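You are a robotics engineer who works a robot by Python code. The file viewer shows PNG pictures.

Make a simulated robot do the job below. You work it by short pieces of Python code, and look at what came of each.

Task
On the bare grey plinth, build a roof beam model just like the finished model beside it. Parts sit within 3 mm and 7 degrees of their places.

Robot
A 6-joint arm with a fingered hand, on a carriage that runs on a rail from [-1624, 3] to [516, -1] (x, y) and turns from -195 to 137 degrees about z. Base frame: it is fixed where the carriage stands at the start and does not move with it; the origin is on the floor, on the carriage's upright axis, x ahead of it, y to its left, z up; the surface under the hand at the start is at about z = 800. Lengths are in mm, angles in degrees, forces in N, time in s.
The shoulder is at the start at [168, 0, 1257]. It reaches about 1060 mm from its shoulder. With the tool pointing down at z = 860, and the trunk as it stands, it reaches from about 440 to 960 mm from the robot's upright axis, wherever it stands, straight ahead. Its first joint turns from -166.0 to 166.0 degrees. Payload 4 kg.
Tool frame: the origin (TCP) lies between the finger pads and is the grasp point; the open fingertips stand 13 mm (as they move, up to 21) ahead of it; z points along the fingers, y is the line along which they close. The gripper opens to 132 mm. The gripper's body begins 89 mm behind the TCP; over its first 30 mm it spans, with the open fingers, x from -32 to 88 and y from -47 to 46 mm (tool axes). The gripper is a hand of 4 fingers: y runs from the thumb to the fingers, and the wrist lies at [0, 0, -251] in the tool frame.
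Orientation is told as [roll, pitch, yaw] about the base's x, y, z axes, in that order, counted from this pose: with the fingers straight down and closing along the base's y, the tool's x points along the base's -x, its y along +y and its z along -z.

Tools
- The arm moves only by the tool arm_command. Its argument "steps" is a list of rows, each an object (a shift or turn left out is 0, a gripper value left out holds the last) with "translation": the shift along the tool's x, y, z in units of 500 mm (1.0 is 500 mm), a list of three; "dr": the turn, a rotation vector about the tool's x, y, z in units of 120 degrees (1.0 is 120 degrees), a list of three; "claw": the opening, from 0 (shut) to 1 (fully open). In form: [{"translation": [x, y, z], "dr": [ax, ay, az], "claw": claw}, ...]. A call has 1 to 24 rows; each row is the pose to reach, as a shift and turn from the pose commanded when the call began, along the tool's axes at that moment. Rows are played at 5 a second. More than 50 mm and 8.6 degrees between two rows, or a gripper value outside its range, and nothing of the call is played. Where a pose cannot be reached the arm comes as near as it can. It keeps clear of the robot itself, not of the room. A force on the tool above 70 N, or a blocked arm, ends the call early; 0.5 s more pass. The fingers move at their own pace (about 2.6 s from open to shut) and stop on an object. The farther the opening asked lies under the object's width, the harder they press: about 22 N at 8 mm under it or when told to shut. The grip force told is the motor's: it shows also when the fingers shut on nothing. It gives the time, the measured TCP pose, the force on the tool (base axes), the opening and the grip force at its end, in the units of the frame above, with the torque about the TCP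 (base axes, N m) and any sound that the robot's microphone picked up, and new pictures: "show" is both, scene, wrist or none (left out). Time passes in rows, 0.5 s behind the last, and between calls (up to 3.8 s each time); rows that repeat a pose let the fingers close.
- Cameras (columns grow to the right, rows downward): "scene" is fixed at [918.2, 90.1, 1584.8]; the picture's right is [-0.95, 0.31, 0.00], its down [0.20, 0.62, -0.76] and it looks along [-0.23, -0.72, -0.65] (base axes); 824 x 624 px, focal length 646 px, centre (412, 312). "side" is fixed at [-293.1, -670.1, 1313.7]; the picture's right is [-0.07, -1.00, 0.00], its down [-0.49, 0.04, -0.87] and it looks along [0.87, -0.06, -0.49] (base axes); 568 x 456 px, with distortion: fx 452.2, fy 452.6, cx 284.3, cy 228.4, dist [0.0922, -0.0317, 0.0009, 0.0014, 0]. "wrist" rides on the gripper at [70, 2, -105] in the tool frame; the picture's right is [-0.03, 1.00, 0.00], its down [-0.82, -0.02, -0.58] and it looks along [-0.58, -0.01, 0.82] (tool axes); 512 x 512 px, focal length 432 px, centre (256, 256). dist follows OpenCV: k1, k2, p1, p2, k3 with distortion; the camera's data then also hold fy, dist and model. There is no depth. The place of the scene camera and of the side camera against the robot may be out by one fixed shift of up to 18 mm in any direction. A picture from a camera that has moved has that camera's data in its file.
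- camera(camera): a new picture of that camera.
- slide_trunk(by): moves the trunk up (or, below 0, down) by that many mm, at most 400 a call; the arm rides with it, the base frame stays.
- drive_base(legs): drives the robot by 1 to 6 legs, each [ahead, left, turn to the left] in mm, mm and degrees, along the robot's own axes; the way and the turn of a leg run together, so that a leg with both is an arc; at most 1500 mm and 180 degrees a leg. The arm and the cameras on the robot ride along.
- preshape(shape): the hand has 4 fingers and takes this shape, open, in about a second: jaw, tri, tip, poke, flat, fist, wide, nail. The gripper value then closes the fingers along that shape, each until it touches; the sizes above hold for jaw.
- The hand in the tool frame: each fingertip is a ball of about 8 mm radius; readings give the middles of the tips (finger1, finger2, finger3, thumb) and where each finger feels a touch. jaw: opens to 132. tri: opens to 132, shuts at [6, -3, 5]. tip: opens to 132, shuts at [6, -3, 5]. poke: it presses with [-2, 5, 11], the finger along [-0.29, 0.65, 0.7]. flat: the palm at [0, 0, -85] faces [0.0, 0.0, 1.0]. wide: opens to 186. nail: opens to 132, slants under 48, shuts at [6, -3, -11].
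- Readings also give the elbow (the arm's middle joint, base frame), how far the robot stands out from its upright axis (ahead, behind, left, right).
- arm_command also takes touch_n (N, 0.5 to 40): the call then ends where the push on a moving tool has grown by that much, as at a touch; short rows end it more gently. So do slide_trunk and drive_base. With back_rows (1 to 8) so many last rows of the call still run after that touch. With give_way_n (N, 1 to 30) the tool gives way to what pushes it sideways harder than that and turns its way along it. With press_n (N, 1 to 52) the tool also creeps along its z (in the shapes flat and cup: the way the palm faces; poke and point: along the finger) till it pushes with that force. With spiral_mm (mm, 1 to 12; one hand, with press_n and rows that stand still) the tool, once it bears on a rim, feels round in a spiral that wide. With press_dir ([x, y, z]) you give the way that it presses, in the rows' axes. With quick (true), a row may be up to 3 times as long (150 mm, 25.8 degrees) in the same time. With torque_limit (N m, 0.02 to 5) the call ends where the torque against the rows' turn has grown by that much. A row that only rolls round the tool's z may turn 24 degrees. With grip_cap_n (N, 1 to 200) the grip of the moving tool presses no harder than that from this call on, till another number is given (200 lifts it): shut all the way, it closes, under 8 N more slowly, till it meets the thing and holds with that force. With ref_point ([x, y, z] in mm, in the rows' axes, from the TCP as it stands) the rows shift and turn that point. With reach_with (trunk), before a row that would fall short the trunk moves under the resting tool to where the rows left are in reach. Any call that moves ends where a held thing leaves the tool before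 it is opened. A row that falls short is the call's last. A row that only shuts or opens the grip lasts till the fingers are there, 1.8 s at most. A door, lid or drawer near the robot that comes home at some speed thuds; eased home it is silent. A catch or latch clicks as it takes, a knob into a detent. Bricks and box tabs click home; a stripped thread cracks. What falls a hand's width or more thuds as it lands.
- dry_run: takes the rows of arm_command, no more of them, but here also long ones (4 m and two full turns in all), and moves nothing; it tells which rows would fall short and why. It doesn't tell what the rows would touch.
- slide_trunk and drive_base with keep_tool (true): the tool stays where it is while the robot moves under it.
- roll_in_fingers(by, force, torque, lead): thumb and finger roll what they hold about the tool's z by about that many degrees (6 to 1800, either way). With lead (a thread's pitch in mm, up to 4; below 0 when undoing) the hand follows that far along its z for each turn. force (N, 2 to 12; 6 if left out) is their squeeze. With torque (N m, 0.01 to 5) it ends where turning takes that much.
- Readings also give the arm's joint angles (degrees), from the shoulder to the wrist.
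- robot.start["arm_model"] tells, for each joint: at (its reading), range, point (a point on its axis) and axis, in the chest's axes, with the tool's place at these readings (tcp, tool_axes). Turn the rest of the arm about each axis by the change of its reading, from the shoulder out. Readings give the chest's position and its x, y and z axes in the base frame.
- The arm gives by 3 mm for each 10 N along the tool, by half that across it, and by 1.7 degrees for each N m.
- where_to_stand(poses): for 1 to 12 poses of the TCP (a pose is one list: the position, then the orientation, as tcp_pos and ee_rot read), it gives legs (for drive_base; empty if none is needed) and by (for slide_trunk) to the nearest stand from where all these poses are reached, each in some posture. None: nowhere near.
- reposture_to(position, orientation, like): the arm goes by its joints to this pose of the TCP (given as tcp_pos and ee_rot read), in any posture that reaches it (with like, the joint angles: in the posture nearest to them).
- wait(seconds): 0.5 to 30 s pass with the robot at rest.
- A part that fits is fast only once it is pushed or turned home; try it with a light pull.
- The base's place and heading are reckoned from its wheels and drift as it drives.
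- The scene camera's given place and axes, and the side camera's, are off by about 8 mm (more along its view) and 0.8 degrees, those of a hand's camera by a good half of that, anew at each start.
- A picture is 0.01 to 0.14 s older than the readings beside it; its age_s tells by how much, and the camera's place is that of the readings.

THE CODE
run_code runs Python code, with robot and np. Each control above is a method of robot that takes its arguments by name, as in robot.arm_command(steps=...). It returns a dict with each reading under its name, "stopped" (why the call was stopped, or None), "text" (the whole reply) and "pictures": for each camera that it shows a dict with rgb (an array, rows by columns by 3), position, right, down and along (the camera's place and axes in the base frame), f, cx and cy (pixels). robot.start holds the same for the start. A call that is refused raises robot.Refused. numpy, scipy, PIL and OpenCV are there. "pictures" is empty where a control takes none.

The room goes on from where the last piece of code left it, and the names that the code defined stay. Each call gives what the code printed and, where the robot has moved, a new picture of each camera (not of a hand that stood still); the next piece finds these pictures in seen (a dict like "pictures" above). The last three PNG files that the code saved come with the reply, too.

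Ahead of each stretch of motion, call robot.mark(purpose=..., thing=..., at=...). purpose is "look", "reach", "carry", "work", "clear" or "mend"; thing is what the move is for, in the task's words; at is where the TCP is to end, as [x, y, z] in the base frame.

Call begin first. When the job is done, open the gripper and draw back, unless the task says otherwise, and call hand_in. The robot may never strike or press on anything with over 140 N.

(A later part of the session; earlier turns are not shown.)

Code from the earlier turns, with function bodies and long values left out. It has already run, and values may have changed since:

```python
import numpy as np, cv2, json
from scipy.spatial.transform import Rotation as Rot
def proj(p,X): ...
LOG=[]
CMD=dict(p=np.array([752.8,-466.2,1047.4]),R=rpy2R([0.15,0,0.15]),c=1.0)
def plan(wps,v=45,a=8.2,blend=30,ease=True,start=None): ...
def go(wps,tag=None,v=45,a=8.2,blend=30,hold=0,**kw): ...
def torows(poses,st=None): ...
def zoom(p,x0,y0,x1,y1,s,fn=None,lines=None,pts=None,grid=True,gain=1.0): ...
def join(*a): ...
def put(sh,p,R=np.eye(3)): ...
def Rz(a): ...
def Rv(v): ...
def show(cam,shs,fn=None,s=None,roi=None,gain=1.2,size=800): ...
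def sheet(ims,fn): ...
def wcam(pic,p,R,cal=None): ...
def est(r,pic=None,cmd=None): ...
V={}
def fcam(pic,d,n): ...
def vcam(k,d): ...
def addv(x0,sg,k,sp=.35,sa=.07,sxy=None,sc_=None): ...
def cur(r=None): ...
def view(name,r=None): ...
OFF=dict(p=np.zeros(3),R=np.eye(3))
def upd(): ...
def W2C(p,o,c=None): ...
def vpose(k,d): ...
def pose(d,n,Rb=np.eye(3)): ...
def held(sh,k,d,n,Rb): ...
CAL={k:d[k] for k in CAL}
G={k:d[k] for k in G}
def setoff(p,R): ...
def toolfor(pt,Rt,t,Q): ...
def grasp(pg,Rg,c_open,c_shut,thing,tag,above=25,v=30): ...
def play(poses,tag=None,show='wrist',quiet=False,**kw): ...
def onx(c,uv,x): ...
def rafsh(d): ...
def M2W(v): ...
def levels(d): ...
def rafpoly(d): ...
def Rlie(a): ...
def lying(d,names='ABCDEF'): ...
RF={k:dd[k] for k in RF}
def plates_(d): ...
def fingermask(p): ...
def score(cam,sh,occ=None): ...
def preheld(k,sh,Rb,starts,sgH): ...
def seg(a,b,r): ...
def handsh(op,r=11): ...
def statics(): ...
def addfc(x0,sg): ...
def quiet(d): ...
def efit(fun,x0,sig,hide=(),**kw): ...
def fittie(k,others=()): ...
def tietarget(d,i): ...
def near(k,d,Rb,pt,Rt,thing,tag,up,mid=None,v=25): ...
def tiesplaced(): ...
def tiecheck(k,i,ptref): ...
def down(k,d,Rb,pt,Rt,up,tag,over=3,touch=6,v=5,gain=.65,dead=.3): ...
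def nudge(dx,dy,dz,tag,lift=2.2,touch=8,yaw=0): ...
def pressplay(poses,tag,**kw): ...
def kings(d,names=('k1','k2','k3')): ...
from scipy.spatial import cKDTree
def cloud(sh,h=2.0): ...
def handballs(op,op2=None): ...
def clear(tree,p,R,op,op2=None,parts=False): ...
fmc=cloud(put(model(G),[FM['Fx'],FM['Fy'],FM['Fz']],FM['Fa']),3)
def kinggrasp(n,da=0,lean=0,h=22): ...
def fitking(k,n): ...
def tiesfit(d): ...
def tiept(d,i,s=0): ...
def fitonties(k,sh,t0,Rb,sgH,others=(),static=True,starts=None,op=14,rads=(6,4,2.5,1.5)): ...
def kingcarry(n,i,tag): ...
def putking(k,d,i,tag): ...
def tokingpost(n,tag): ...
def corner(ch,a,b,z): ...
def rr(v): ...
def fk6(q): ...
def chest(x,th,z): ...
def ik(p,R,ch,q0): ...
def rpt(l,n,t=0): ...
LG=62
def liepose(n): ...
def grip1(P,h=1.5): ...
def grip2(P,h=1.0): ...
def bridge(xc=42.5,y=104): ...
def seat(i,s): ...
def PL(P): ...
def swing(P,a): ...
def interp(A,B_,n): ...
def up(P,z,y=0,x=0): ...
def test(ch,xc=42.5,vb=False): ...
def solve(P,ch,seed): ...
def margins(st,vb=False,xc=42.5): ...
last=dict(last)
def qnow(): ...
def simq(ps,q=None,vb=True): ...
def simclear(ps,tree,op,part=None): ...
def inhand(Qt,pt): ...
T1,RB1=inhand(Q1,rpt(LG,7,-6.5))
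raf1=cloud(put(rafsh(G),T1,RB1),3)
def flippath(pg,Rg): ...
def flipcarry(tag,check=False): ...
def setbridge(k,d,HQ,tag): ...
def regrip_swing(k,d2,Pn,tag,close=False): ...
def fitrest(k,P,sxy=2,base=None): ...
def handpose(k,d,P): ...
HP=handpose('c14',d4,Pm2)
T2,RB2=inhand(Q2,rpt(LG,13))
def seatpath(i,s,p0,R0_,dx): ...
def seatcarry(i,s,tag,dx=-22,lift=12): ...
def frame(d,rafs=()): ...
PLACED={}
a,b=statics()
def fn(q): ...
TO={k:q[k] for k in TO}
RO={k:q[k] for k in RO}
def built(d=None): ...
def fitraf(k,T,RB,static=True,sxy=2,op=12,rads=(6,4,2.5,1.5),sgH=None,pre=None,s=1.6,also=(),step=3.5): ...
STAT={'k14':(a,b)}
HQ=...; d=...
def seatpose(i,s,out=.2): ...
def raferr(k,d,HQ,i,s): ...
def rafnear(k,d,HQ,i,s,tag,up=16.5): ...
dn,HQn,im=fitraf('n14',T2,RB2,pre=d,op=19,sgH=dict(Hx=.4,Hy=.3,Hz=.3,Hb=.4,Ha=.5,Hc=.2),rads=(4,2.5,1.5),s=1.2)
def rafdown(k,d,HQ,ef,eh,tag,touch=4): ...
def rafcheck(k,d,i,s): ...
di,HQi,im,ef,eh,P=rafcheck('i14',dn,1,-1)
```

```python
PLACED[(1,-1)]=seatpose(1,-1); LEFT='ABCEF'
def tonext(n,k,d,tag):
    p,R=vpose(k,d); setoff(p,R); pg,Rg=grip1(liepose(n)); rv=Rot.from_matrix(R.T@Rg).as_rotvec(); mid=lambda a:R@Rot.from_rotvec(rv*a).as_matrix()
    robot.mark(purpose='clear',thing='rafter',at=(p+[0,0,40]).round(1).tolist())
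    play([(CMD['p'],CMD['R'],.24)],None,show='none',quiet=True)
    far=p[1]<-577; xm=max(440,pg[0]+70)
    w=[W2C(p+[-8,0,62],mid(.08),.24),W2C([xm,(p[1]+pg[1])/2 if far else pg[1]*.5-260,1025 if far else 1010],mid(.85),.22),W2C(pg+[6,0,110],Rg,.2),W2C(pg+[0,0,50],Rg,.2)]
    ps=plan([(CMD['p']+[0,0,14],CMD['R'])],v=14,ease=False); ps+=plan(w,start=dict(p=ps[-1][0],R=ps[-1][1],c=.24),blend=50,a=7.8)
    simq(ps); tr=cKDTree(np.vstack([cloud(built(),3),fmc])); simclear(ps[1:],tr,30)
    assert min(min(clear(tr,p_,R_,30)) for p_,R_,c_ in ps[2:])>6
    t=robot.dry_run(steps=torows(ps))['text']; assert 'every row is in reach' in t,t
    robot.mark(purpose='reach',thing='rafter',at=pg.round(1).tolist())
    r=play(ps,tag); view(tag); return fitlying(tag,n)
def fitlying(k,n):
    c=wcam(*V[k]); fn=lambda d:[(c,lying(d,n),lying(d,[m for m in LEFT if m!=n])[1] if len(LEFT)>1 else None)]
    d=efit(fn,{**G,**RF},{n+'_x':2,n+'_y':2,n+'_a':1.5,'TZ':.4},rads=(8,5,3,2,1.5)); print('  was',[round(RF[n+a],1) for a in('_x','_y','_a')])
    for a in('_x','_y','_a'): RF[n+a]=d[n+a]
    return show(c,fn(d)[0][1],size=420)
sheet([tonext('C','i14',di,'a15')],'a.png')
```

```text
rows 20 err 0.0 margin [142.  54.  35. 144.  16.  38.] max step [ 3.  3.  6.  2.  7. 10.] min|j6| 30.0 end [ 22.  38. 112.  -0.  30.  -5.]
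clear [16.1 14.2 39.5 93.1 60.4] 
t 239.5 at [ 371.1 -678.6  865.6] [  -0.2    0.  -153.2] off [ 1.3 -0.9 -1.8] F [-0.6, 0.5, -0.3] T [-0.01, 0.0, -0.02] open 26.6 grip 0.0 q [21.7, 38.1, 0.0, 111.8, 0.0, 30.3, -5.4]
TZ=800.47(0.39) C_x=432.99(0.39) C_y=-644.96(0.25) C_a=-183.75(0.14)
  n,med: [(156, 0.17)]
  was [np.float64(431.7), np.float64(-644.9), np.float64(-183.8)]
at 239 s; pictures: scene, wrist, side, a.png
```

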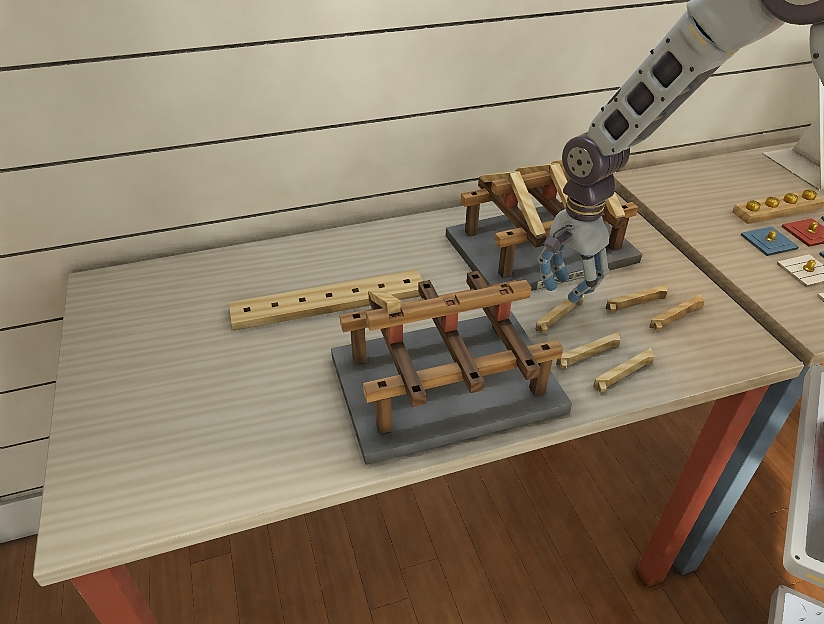

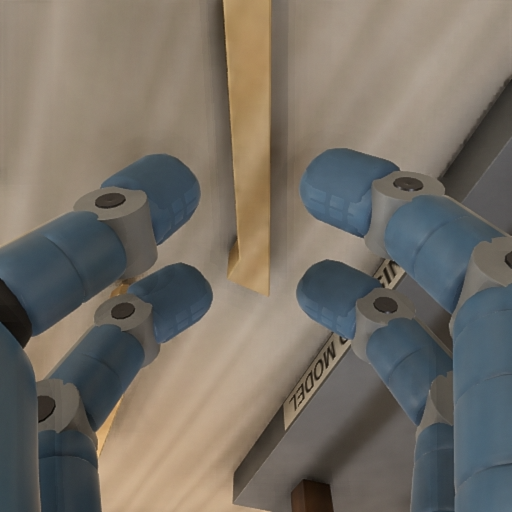

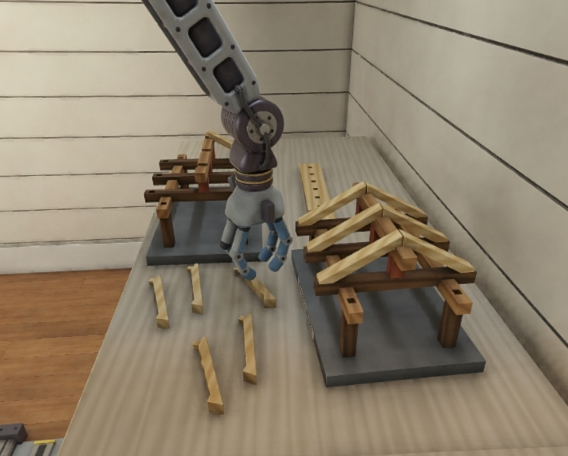

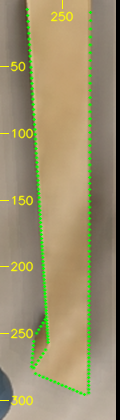

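```python
def flipcarry(tag):
    upd(); p,R=cur(); w=[W2C(a,b) for a,b in flippath(p,R)]; w[-1]=(w[-1][0]+[0,-2,1.5],w[-1][1],None)
    ps=plan([(CMD['p']+[0,0,12],CMD['R'])],v=12,ease=False); ps+=plan(w,start=dict(p=ps[-1][0],R=ps[-1][1],c=CMD['c']),blend=70,a=7.8)
    simq(ps); tr=cKDTree(np.vstack([cloud(built(),3),fmc])); simclear(ps[1:],tr,14,raf1)
    assert min(tr.query(raf1@R_.T+p_)[0].min() for p_,R_,c_ in ps[1:])>10 and min(min(clear(tr,p_,R_,14)) for p_,R_,c_ in ps)>7
    t=robot.dry_run(steps=torows(ps))['text']; assert 'every row is in reach' in t,t
    robot.mark(purpose='carry',thing='rafter',at=grip1(bridge())[0].round(1).tolist())
    r=play(ps,tag); view(tag); assert all(r['touch']); return r
def pickflip(n,tag):
    global LEFT
    upd(); pg,Rg=grip1(liepose(n)); r=grasp(pg,Rg,.2,0.,'rafter','g'+tag,v=26); assert all(r['touch']); print(cur()[0]-pg); LEFT=LEFT.replace(n,'')
    flipcarry('h'+tag); return fitraf('h'+tag,T1,RB1,rads=(9,6,4,2.5,1.5),s=1.2,step=5)
d,HQ,im=pickflip('C','15'); sheet(im[:1],'a.png')
```

```text
t 242.0 at [ 369.1 -679.   818.5] [  -0.2   -0.  -153.7] off [-0.5 -1.7 -0.1] F [0.2, 0.2, -0.4] T [-0.02, -0.03, -0.03] open 10.8 grip 22.0 q [21.9, 43.5, 0.0, 111.5, -0.1, 25.1, -5.0]
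    {'touch': [[17.8, 6.9, 5.0], [-18.4, 7.0, 4.3], [-18.0, -5.7, 5.2], [18.9, -6.9, 4.0]]}
[-1.8  -0.8   1.64]
rows 19 err 0.0 margin [118.  62.  13.  74.  25.   9.] max step [ 9.  6.  5. 19.  7. 26.] min|j6| 25.0 end [-46.  56. 110. -90.  90. 163.]
clear [12.1 11.6 33.1 83.8 53.7]  part 26.8
t 246.3 at [ 684.7 -460.5  965.5] [ 90.4  -3.  179.1] off [ 0.2  0.9 -0.9] F [-0.6, -0.3, 0.5] T [0.0, 0.01, 0.01] open 10.8 grip 22.0 q [-45.6, 56.0, 0.0, 109.7, -90.4, 90.4, 162.7]
    {'touch': [[18.3, 7.0, 5.2], [-18.0, 7.0, 3.9], [-18.2, -6.1, 4.5], [19.9, -7.3, 3.6]]}
Ha=0.27(1.33) Hb=-2.89(0.69) Hc=-0.02(0.12) Hx=2.43(0.86) Hy=-0.21(0.20) Hz=9.35(0.48) 
  n,med: [(522, 0.22), (592, 0.18), (403, 0.24)]
  view corr [-0.36  1.12 -0.5 ] [-0.02, 0.05, 0.05]
at 246 s; pictures: scene, wrist, side, a.png
```

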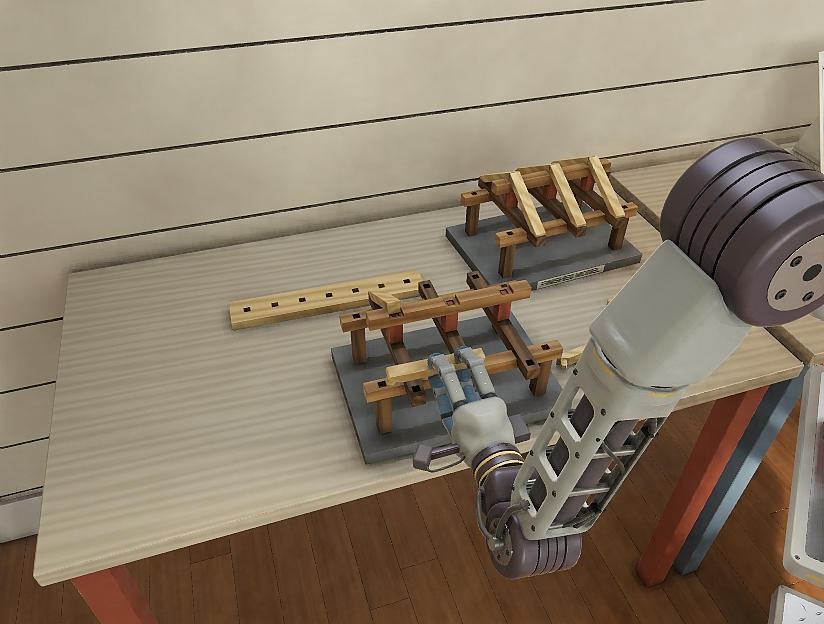

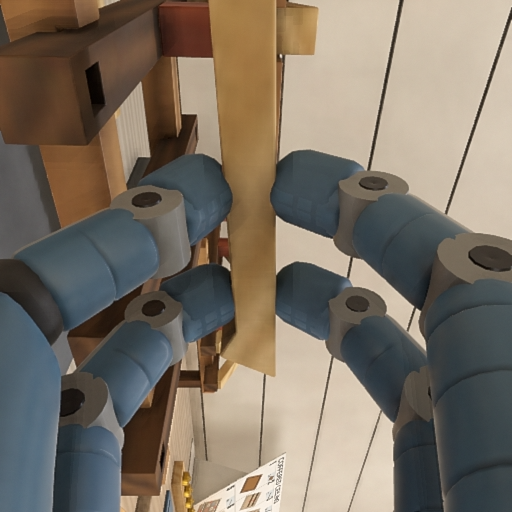

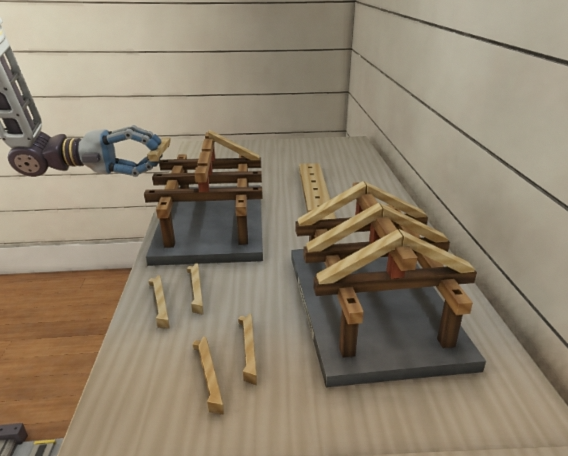

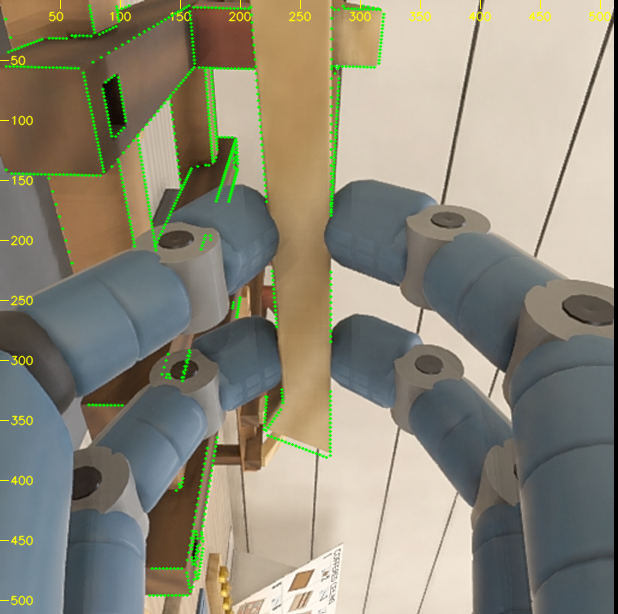

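```python
lg=[l for l in LOG if l['tag']=='g15'][-1]; V['g15']=(lg['pics']['wrist'],)+est(lg['r'],lg['pics']['wrist'])
def hand1(k,n):
    p,R=V[k][1:]; P=liepose(n); return dict(zip(['Hx','Hy','Hz','Ha','Hb','Hc'],np.r_[R.T@(P[0]+P[1]@rpt(LG,7)-p),np.degrees(Rot.from_matrix(R.T@P[1]@RB1.T).as_rotvec())]))
print(hand1('g15','C'))
sh0=put(rafsh(G),-rpt(LG,7))
for k in('g15','h15'):
    q=preheld(k,sh0,RB1,[(x,0,z,0,b,0) for x in(0,2,4) for z in(7,9.5) for b in(-3,0)],dict(Hx=3,Hy=2,Hz=3,Ha=2,Hb=3,Hc=2)); print(k,{a:round(float(v),2) for a,v in q.items()})
sheet([zoom(V[k][0],170,0,340,410,2.5) for k in('g15','h15','h14')],'a.png')
```

```text
{'Hx': np.float64(1.9670636818887866), 'Hy': np.float64(0.10942841928648556), 'Hz': np.float64(8.136000636647877), 'Ha': np.float64(-0.20549285854293411), 'Hb': np.float64(0.01183451817850027), 'Hc': np.float64(-0.14664878721912705)}
g15 {'Hx': 0.25, 'Hy': -0.17, 'Hz': 7.33, 'Ha': -0.12, 'Hb': 0.27, 'Hc': -0.29}
h15 {'Hx': 3.82, 'Hy': -0.12, 'Hz': 9.47, 'Ha': 0.12, 'Hb': -1.9, 'Hc': -0.11}
at 246 s; pictures: a.png
```

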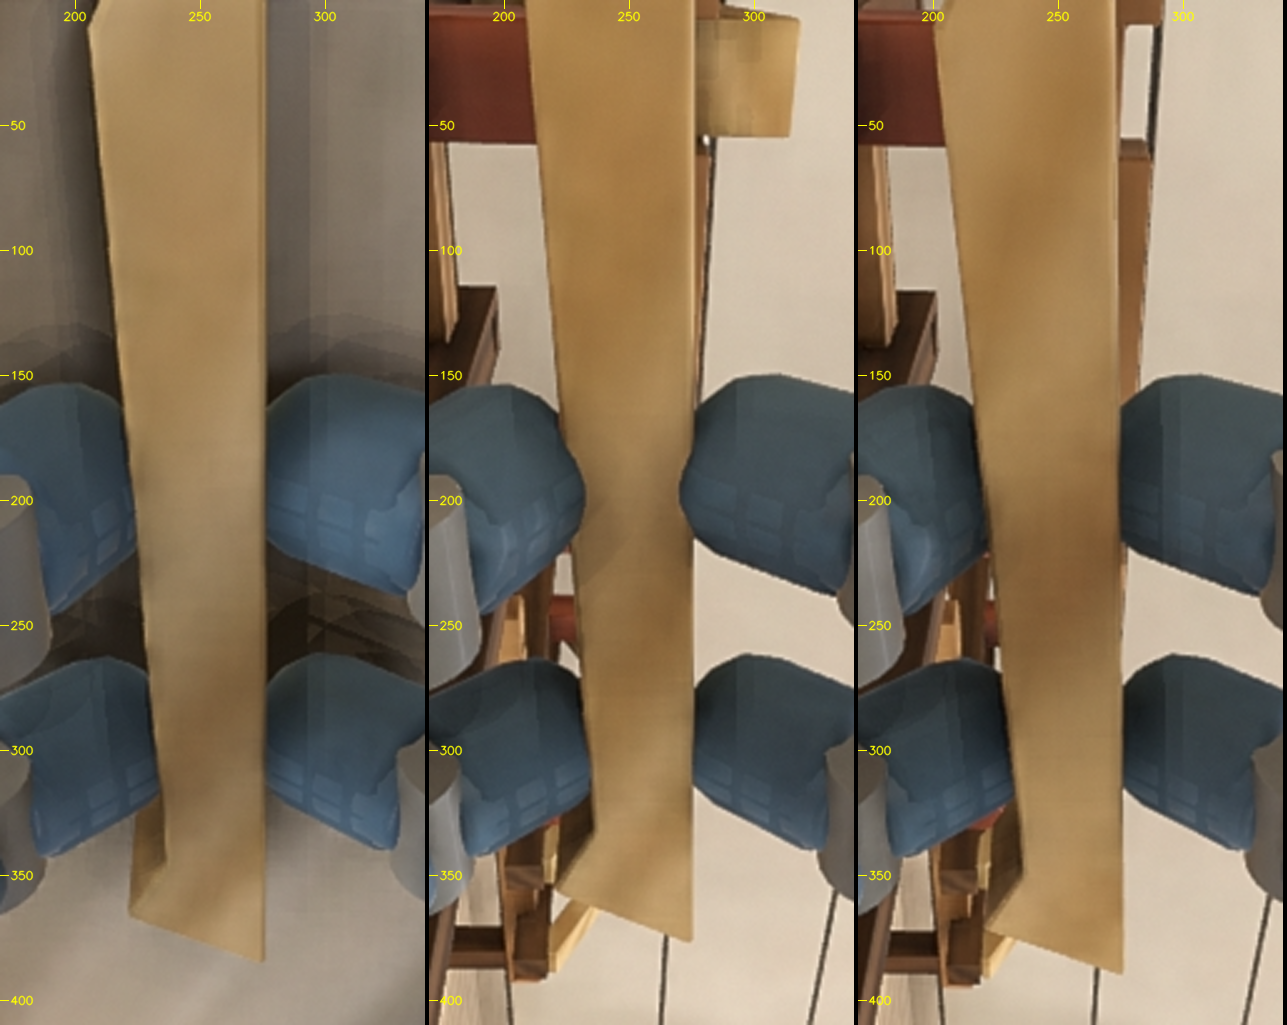

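```python
best=None
for pre in (dict(Hx=3.8,Hy=-.1,Hz=9.5,Ha=0,Hb=-1.9,Hc=-.1),dict(Hx=1.5,Hy=-.1,Hz=11,Ha=0,Hb=-4,Hc=-.1)):
    d,HQ,im=fitraf('h15',T1,RB1,pre=pre,rads=(5,3,2,1.5),s=1.2,sgH=dict(Hx=3,Hz=3,Hb=4),step=3)
a,b=STAT['h15']; sh=put(put(rafsh(G),*HQ),*vpose('h15',d))
sheet([im[0],show(fcam(a,d,'S'),sh,roi=(375,330,495,400),s=7)],'a.png')
w=robot.camera(camera='wrist')['pictures']['wrist']; print(np.abs(w['rgb'].astype(float)-V['h15'][0]['rgb'])[:,200:300].mean())
```

```text
Ha=0.55(0.80) Hb=-3.29(0.40) Hc=-0.20(0.11) Hx=3.53(0.45) Hy=-0.22(0.14) Hz=10.61(0.30) 
  n,med: [(813, 0.24), (984, 0.17), (675, 0.23)]
  view corr [-0.36  1.19 -0.5 ] [-0.03, 0.04, 0.06]
Ha=0.55(0.80) Hb=-3.29(0.40) Hc=-0.20(0.11) Hx=3.46(0.44) Hy=-0.23(0.14) Hz=10.67(0.30) 
  n,med: [(812, 0.25), (984, 0.17), (675, 0.23)]
  view corr [-0.35  1.19 -0.5 ] [-0.03, 0.04, 0.06]
3.8124479166666667
at 246 s; pictures: a.png
```

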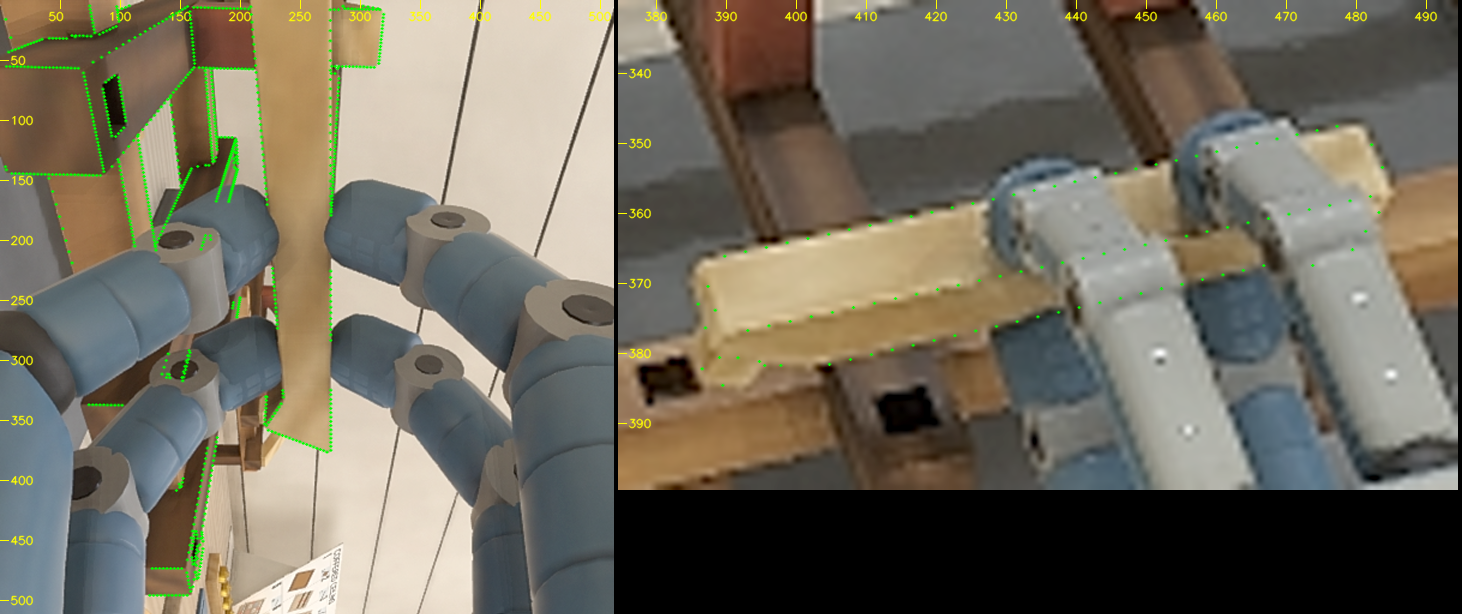

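```python
def setbridge(k,d,HQ,tag):
    setoff(*vpose(k,d)); pb,Rbr=bridge(); pb=pb+[np.clip(d['Hx'],-4,4),0,0]; Q=Rv([-d['Ha'],0,0])@HQ[1]; t=HQ[0]+HQ[1]@rpt(LG,7)-Q@rpt(LG,7)
    pT,RT=toolfor(pb,Rbr,t,Q); R=vpose(k,d)[1]
    print('target',pT,np.degrees(Rot.from_matrix(RT@R.T).as_rotvec()),clear(cKDTree(cloud(built(),2.5)),pT,RT,14))
    robot.mark(purpose='carry',thing='rafter',at=pT.round(1).tolist())
    ps=plan([W2C(pT+[0,0,17],RT),W2C(pT+[0,0,-1.5],RT)],v=6,blend=6); simq(ps)
    r=play(ps,tag,touch_n=4); view(tag)
    d2,HQ2,im=fitraf(tag,T1,RB1,pre=d,s=1.2,step=5); p,R=vpose(tag,d2); Pn=(p+R@HQ2[0],R@HQ2[1])
    e=Pn[0]+Pn[1]@rpt(LG,7)-bridge()[0]-bridge()[1]@rpt(LG,7); print('rafter vs bridge',e,np.degrees(Rot.from_matrix(Pn[1]@bridge()[1].T).as_rotvec())); return d2,Pn,e,im
d2,Pn,e,im=setbridge('h15',d,HQ,'b15'); sheet(im[:1],'a.png')
```

```text
target [ 683.49 -463.07  935.21] [ 0.58 -0.12  3.35] [3.6, 4.1, 77.5, 130.4, 81.5]
rows 7 err 0.0 margin [118.  59.  35.  70.  25.   5.] max step [0. 1. 1. 2. 1. 1.] min|j6| 89.0 end [-45.  59. 111. -94.  89. 167.]
STOPPED: touch in row 7 of 7
t 248.6 at [ 683.5 -466.4  934.4] [  89.6   -2.8 -177.4] off [-0.2  2.1 -1.4] F [0.0, -0.9, 2.5] T [0.01, 0.05, 0.02] open 10.8 grip 22.1 q [-44.9, 58.8, 0.0, 111.0, -94.3, 88.8, 166.9]
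    {'touch': [[17.5, 7.3, 4.5], [-18.2, 8.1, 3.7], [-17.5, -5.8, 4.0], [19.0, -6.4, 3.8]], 'stopped in row 7': "the force on the tool changed by as much as was asked; the commanded pose now lies on the row's line, as far along as the tool got"}
Ha=0.54(0.95) Hb=-3.42(0.43) Hc=-0.60(0.13) Hx=3.54(0.50) Hy=-0.02(0.17) Hz=10.58(0.33) 
  n,med: [(645, 0.4), (602, 0.15), (390, 0.21)]
  view corr [-0.62  1.67  0.26] [-0.11, 0.03, 0.02]
rafter vs bridge [ 2.98 -1.59 -0.34] [ 0.68  0.42 -0.1 ]
at 249 s; pictures: scene, wrist, side, a.png
```

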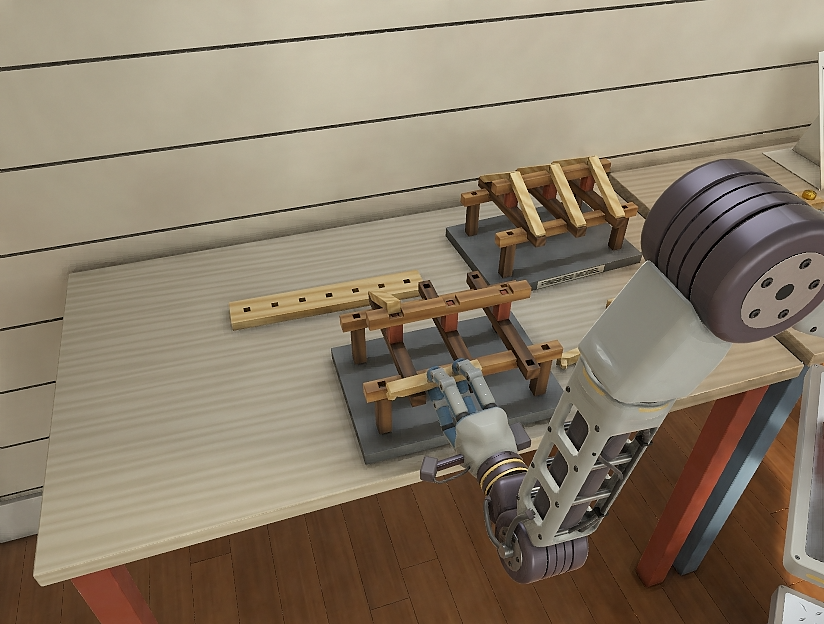

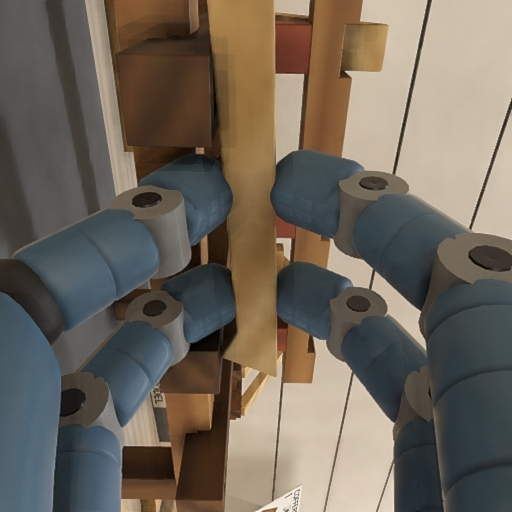

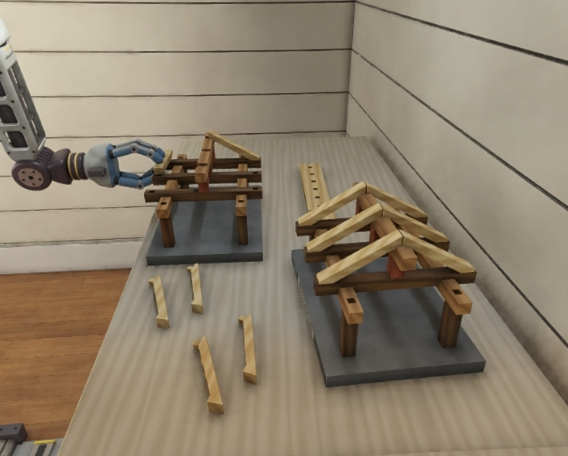

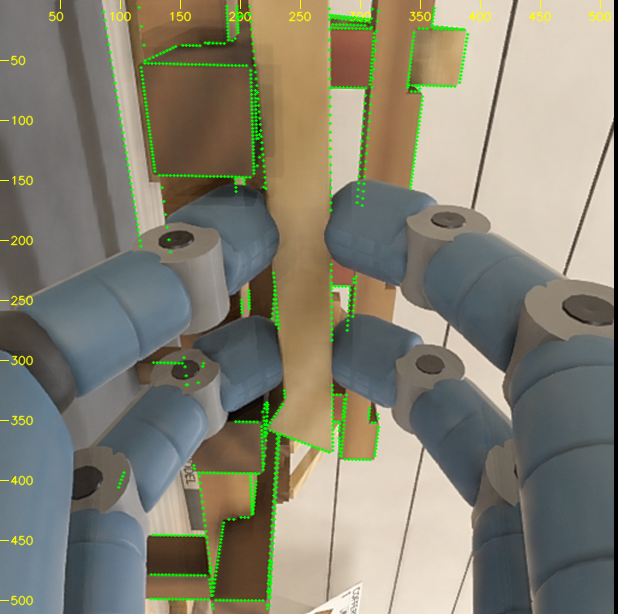

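```python
def regrip(k,d2,Pn,tag):
    p,R=vpose(k,d2); setoff(p,R); press=max(0,p[2]-(CMD['p'][2]+OFF['p'][2]))
    c=Pn[0]+Pn[1]@rpt(LG,7); Rn=Rz(np.degrees(Rot.from_matrix(Pn[1]@bridge()[1].T).as_rotvec()[2]))@bridge()[1]; c[2]=(bridge()[0]+bridge()[1]@rpt(LG,7))[2]; Pn=(c-Rn@rpt(LG,7),Rn)
    if not last['stopped']: OFF['p'][2]-=.6
    pg,Rg=grip2(Pn); robot.mark(purpose='reach',thing='rafter',at=pg.round(1).tolist())
    s0=swing(Pn,0); dp_=p-s0[0]; dr=Rot.from_matrix(R@s0[1].T).as_rotvec()
    ps=[(CMD['p']+[0,0,.5],CMD['R'],.3)]; w=np.r_[.5,np.ones(10),.8,.45,.2]; A=np.cumsum(w)/w.sum(); tr=cKDTree(np.vstack([cloud(built(),2.5),cloud(put(rafsh(G),*Pn),2)])); cl=[]
    for a in A:
        sp,sR=swing(Pn,a); f=np.clip(1-a/.8,0,1); fx=np.clip((.9-a)/.5,0,1); P_=(sp+dp_*[fx,f,f],Rot.from_rotvec(dr*f).as_matrix()@sR); cl.append(min(clear(tr,*P_,40))); ps.append(W2C(*P_,.3))
    ps[-1]=W2C(pg,Rg,.3); simq(ps); print('clear',min(cl)); assert min(cl)>2.5
    r=play(ps,'s'+tag); view('s'+tag)
    d3,Pm,im=fitrest('s'+tag,Pn); e=vpose('s'+tag,d3)[0]-grip2(Pm)[0]; print('tool - grip2',e); assert np.abs(e).max()<4,e
    HS=handpose('s'+tag,d3,Pm); setoff(*vpose('s'+tag,d3)); cor=np.array([0,-e[1]*.7 if abs(e[1])>.8 else 0,-e[2] if abs(e[2])>.6 else 0])
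    r=play([(CMD['p']+cor,CMD['R'],.03)],'c'+tag); view('c'+tag); assert all(r['touch'])
    HS['Hz']+=cor[2]-.7; HS['Hb']-=.6
    HP=preheld('c'+tag,put(rafsh(G),-rpt(LG,7)),RB2,[(HS['Hx'],y,HS['Hz'],0,HS['Hb'],c_) for y in(-1,.5) for c_ in(-1.2,.5)],dict(Hx=.6,Hy=1.5,Hz=.8,Ha=.5,Hb=1,Hc=1.5))
    print('before',{a:round(float(v),2) for a,v in HS.items()},'\nheld',{a:round(float(v),2) for a,v in HP.items()})
    return HP,im
def toseat(HP,i,s,tag,dx=-22):
    seatcarry(i,s,'k'+tag,dx)
    return fitraf('k'+tag,T2,RB2,pre=HP,op=19,sgH=dict(Hx=.8,Hz=1,Hb=1.2,Ha=1),also=['c'+tag],rads=(6,4,2.5,1.5),s=1.2)
HP,im0=regrip('b15',d2,Pn,'15')
d,HQ,im=toseat(HP,0,-1,'15',dx=15); sheet(im,'a.png')
```

```text
rows 15 err 0.0 margin [119.  59.  33.  69.  26.   5.] max step [ 3.  4.  3. 13.  7. 13.] min|j6| 41.0 end [-18.  38.  96.  -2.  49.  63.]
clear 3.2
t 253.1 at [ 687.8 -476.2  941.7] [ -0.   -2.9 179.1] off [-0.2  2.7 -0.2] F [0.6, 0.2, 0.7] T [-0.02, 0.0, 0.0] open 39.1 grip 0.0 q [-18.7, 37.5, 0.0, 96.7, -1.8, 48.4, 63.9]
Ax=0.44(0.74) Ay=-0.17(0.15) Az=0.04(0.28) Aa=0.08(0.94) Ab=-0.01(0.45) Ac=-0.02(0.16)
  n,med: [(624, 0.24)]
  view corr [-0.18  1.3   0.2 ]
tool - grip2 [-0.04  0.41  1.08]
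t 253.8 at [ 689.1 -477.   939.4] [ -0.   -2.8 179.1] off [ 1.   1.9 -1.5] F [0.4, -0.1, 0.0] T [0.0, 0.01, 0.0] open 23.3 grip 0.1 q [-18.6, 37.7, 0.0, 96.5, -1.8, 48.3, 63.9]
Traceback (most recent call last):
  File "code95", line 23, in <module>
    HP,im0=regrip('b15',d2,Pn,'15')
           ~~~~~~^^^^^^^^^^^^^^^^^^
  File "code95", line 15, in regrip
    r=play([(CMD['p']+cor,CMD['R'],.03)],'c'+tag); view('c'+tag); assert all(r['touch'])
                                                                             ~^^^^^^^^^
KeyError: 'touch'
at 254 s; pictures: scene, wrist, side
```

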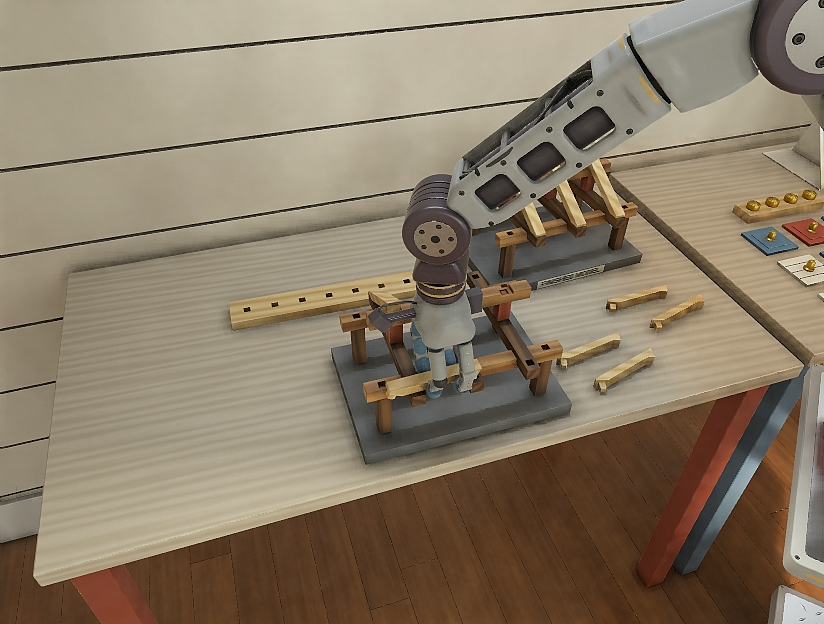

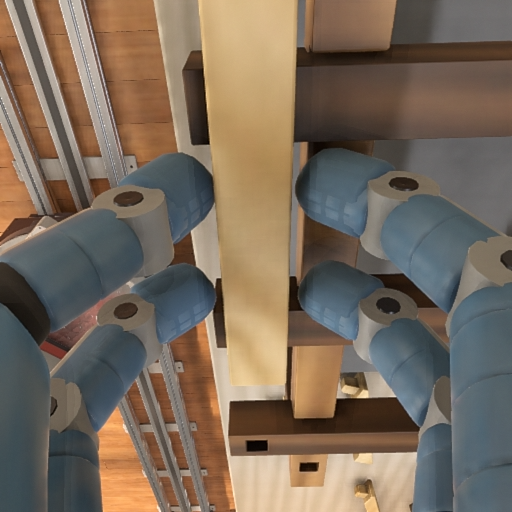

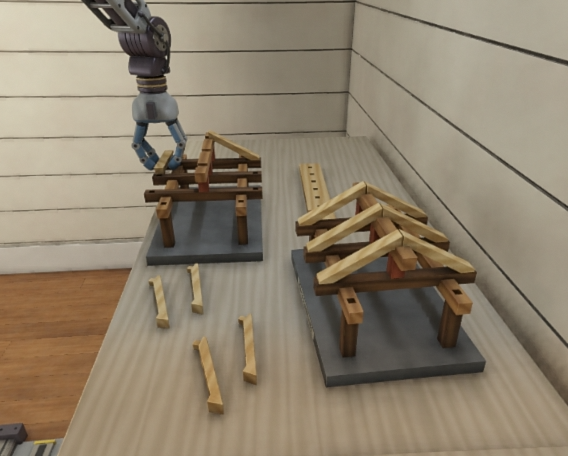

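```python
import inspect
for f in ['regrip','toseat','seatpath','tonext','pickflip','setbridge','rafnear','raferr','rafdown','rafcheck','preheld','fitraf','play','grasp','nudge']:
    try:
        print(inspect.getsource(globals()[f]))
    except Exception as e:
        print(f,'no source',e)
print(CMD, OFF)
```

```text
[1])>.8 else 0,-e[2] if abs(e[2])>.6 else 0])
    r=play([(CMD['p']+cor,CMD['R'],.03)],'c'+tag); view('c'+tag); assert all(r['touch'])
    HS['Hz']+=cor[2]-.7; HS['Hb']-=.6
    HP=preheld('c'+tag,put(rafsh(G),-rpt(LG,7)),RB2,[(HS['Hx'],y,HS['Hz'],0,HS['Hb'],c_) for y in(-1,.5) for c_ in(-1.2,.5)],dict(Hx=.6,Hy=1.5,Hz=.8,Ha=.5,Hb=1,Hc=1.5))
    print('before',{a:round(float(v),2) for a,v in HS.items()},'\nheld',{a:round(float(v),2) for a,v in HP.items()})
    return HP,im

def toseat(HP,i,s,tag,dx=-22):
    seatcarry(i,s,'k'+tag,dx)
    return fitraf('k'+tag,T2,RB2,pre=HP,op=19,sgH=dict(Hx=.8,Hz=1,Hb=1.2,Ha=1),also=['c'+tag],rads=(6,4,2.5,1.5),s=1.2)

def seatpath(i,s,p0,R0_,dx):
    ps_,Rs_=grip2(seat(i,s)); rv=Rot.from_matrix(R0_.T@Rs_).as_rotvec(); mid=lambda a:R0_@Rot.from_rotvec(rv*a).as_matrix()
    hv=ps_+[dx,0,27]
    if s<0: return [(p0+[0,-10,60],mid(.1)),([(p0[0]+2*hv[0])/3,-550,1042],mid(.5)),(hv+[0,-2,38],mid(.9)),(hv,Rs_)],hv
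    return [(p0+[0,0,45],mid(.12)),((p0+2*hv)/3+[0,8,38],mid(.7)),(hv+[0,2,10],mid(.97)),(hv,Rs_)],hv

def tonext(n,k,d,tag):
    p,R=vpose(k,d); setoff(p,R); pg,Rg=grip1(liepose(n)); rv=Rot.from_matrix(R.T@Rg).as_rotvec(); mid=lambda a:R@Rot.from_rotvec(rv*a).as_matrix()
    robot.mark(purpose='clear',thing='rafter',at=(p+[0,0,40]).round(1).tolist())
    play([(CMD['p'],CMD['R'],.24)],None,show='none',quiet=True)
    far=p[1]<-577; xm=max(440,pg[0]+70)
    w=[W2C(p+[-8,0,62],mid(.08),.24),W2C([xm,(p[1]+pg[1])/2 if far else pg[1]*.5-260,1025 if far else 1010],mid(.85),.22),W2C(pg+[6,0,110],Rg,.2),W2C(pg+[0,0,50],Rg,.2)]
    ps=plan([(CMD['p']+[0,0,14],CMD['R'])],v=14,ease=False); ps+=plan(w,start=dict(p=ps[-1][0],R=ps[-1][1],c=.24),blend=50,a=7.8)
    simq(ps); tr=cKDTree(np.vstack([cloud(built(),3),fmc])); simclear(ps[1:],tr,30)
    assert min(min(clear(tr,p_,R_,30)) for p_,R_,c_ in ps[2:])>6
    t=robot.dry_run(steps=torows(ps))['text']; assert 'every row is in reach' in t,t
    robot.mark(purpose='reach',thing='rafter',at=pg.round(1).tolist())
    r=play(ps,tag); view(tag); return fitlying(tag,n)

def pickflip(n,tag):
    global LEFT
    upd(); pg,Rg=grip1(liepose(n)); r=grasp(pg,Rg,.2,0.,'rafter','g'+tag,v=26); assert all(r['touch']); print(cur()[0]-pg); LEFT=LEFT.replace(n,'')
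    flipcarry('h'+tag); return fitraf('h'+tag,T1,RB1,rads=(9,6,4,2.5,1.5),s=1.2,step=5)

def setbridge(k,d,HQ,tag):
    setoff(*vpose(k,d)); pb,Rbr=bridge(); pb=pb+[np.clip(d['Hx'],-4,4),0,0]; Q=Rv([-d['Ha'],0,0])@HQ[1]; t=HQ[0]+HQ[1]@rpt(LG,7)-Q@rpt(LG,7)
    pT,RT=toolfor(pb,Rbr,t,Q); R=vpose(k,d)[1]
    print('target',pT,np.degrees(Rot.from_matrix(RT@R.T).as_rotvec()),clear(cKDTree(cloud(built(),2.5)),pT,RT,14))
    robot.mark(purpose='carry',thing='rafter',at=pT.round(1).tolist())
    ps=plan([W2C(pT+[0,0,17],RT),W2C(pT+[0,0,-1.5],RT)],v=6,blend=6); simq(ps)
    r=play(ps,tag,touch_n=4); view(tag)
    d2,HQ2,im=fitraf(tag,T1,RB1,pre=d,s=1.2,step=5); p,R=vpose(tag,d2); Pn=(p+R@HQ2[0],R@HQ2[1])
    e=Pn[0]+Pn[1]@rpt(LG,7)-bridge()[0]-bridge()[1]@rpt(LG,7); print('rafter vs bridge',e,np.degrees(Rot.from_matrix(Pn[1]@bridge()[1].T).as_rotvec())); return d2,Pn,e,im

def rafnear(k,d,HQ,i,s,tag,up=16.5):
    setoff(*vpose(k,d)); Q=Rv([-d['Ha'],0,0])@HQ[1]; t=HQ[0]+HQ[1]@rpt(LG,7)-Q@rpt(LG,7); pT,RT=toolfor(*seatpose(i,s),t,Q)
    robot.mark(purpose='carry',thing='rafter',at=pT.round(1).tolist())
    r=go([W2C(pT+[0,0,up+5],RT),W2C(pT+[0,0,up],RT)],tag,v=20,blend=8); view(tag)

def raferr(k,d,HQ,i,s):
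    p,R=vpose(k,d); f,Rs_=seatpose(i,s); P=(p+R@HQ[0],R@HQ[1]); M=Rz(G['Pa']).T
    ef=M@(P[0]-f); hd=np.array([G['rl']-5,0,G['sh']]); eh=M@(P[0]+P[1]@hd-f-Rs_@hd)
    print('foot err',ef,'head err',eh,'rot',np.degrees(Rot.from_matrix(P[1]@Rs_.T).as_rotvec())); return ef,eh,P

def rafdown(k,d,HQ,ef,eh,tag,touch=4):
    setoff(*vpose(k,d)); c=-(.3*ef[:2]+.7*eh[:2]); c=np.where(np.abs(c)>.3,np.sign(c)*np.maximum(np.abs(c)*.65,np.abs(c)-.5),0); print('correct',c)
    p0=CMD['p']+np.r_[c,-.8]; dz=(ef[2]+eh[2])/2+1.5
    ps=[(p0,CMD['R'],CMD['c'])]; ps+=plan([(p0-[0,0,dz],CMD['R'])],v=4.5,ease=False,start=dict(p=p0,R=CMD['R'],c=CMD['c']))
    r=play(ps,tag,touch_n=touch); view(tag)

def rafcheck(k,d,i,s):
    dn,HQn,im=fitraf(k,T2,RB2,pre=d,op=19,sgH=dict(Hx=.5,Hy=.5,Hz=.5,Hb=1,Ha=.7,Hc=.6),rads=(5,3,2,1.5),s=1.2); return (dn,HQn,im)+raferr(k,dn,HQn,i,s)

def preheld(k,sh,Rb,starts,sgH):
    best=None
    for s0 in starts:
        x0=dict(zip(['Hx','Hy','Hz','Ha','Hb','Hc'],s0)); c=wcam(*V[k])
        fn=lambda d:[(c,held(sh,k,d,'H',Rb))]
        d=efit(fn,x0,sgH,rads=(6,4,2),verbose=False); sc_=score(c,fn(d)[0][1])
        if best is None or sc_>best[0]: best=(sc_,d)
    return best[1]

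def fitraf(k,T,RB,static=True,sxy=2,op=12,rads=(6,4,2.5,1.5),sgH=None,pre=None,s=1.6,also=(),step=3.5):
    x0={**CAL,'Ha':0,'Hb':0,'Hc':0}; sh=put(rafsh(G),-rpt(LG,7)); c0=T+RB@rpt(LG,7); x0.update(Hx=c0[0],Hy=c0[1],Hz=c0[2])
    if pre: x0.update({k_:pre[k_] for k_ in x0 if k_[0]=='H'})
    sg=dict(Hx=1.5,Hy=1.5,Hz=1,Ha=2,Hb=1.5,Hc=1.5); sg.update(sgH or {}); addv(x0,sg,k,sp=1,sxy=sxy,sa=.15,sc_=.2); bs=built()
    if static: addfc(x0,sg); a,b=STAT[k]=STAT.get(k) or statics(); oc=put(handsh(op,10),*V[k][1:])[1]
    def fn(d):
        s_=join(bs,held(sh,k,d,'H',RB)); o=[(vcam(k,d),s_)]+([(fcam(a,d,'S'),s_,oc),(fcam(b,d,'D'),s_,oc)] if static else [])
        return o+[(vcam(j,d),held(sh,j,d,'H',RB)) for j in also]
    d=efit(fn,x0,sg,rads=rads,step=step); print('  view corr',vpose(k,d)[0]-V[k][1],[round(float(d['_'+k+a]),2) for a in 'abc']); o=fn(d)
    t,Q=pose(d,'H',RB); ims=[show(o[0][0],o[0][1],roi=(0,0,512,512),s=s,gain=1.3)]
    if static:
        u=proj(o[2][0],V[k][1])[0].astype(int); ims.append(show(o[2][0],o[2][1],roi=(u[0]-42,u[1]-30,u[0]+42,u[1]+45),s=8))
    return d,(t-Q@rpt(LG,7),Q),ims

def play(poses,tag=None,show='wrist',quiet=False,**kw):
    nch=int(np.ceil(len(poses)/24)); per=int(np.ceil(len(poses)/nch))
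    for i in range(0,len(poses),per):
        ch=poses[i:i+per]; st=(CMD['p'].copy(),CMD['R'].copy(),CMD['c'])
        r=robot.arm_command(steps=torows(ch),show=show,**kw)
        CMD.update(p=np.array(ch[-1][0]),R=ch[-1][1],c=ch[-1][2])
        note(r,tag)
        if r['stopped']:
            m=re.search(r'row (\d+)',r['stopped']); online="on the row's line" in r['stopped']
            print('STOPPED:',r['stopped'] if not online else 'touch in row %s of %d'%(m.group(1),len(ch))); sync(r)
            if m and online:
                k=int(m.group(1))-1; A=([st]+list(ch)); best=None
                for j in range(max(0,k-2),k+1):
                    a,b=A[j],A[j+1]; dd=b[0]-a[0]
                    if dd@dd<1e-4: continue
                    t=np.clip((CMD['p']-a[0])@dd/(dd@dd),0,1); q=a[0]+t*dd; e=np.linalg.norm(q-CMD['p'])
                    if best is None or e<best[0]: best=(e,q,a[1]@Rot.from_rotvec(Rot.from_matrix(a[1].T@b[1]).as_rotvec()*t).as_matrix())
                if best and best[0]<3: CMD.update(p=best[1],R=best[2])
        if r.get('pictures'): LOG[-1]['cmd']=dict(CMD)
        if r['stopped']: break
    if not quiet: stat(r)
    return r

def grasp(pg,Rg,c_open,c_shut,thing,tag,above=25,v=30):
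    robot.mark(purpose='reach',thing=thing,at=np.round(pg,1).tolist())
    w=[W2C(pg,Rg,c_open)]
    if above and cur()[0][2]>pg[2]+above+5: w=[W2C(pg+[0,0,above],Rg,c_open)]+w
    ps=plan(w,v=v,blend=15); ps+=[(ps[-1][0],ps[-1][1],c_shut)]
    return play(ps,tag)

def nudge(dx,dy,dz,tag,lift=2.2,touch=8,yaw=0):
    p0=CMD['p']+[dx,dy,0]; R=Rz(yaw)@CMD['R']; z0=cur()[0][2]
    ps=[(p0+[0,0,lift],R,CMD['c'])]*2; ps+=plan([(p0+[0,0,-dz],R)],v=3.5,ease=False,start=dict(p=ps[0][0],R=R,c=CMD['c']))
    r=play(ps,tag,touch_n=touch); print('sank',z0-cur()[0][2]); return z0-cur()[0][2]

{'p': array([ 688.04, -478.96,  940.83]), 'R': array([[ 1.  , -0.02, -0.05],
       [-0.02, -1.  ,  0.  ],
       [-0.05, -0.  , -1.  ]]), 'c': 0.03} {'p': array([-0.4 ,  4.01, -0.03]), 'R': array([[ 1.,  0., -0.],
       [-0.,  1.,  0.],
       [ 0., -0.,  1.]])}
at 254 s; pictures: none, as the robot has not moved
```

```python
src=inspect.getsource(regrip).replace("r=play([(CMD['p']+cor,CMD['R'],.03)],'c'+tag); view('c'+tag); assert all(r['touch'])",
 "pc=CMD['p']+cor; r=play(([(pc,CMD['R'],.24)] if np.abs(cor).max()>0 else [])+[(pc,CMD['R'],.03)],'c'+tag); view('c'+tag); print('touch',r.get('touch'))")
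exec(src)
robot.mark(purpose='reach',thing='rafter',at=cur()[0].round(1).tolist())
r=play([(CMD['p'],CMD['R'],.03)],'c15'); view('c15'); print(r.get('touch')); print(r['text'][:900])
HP=preheld('c15',put(rafsh(G),-rpt(LG,7)),RB2,[(x,y,4,0,-.8,c_) for x in(-1,0.5) for y in(-1,.5) for c_ in(-1.2,.5)],dict(Hx=.8,Hy=1.5,Hz=.8,Ha=.5,Hb=1,Hc=1.5))
print({a:round(float(v),2) for a,v in HP.items()})
d,HQ,im=fitraf('c15',T2,RB2,pre=HP,op=19,sgH=dict(Hx=1,Hz=1,Hb=1.2,Ha=1),rads=(6,4,2.5,1.5),s=1.2)
print({a:round(float(v),2) for a,v in d.items() if a[0]=='H'})
sheet(im)
```

```text
t 254.7 at [ 689.  -477.   939.6] [  0.   -2.8 179.1] off [ 1.   2.  -1.3] F [0.1, 0.1, 0.4] T [-0.01, -0.03, -0.02] open 14.1 grip 21.9 q [-18.6, 37.7, 0.0, 96.5, -1.8, 48.3, 63.9]
    {'mean force': [-0.33, 0.09, 0.39], 'touch': [[19.2, 13.1, 5.7], [-18.3, 11.8, 3.5], [-18.2, -7.8, 4.3], [18.2, -7.1, 4.9]]}
[[19.2, 13.1, 5.7], [-18.3, 11.8, 3.5], [-18.2, -7.8, 4.3], [18.2, -7.1, 4.9]]
clock: 254.7
tcp_pos: [688.8, -476.7, 939.0]
ee_rot: [0.0, -2.9, 179.1]
wrist_force: [0.1, 0.1, 0.4]
mean force: [-0.33, 0.09, 0.39]
ft_torque: [-0.01, -0.03, -0.02]
opening: 14.1
grip_force: 21.9
shape: tip
fingertips: [[17.4, 17.5, 4.6], [-17.5, 16.7, 3.4], [-18.3, -12.9, 3.6], [18.2, -11.7, 5.0]]
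touch: [[19.2, 13.1, 5.7], [-18.3, 11.8, 3.5], [-18.2, -7.8, 4.3], [18.2, -7.1, 4.9]]
joint angles: [-18.6, 37.7, 0.0, 96.5, -1.8, 48.3, 63.9]
elbow: [438.7, -336.8, 1423.3]
joints allow a turn about the tool's z of: [100.0, -230.0]
trunk travel left (down, up): [-429.0, 199.0]
robot x, y, heading: [0.2, -0.4, -46.9]
stands out: [899.0, 1364.0, 635.0, 1438.0]
chest position: [183.4, -199.2, 1113.6]
chest axes: [[0.6839, -0.7296, 0.0], [0.7296, 0.6839, 0.0], [0.0, 0.0, 1.0]]
{'Hx': -0.75, 'Hy': 2.06, 'Hz': 4.39, 'Ha': 0.01, 'Hb': -0.72, 'Hc': 1.4}
Ha=0.12(0.91) Hb=-1.02(0.35) Hc=1.39(0.13) Hx=-0.89(0.45) Hy=2.06(0.13) Hz=4.76(0.33) 
  n,med: [(529, 0.25), (638, 0.17), (556, 0.23)]
  view corr [-0.5   1.01  0.5 ] [-0.04, 0.08, 0.03]
{'Ha': 0.12, 'Hb': -1.02, 'Hc': 1.39, 'Hx': -0.89, 'Hy': 2.06, 'Hz': 4.76}
Traceback (most recent call last):
  File "code98", line 10, in <module>
    sheet(im)
    ~~~~~^^^^
TypeError: sheet() missing 1 required positional argument: 'fn'
at 255 s; pictures: scene, wrist, side
```

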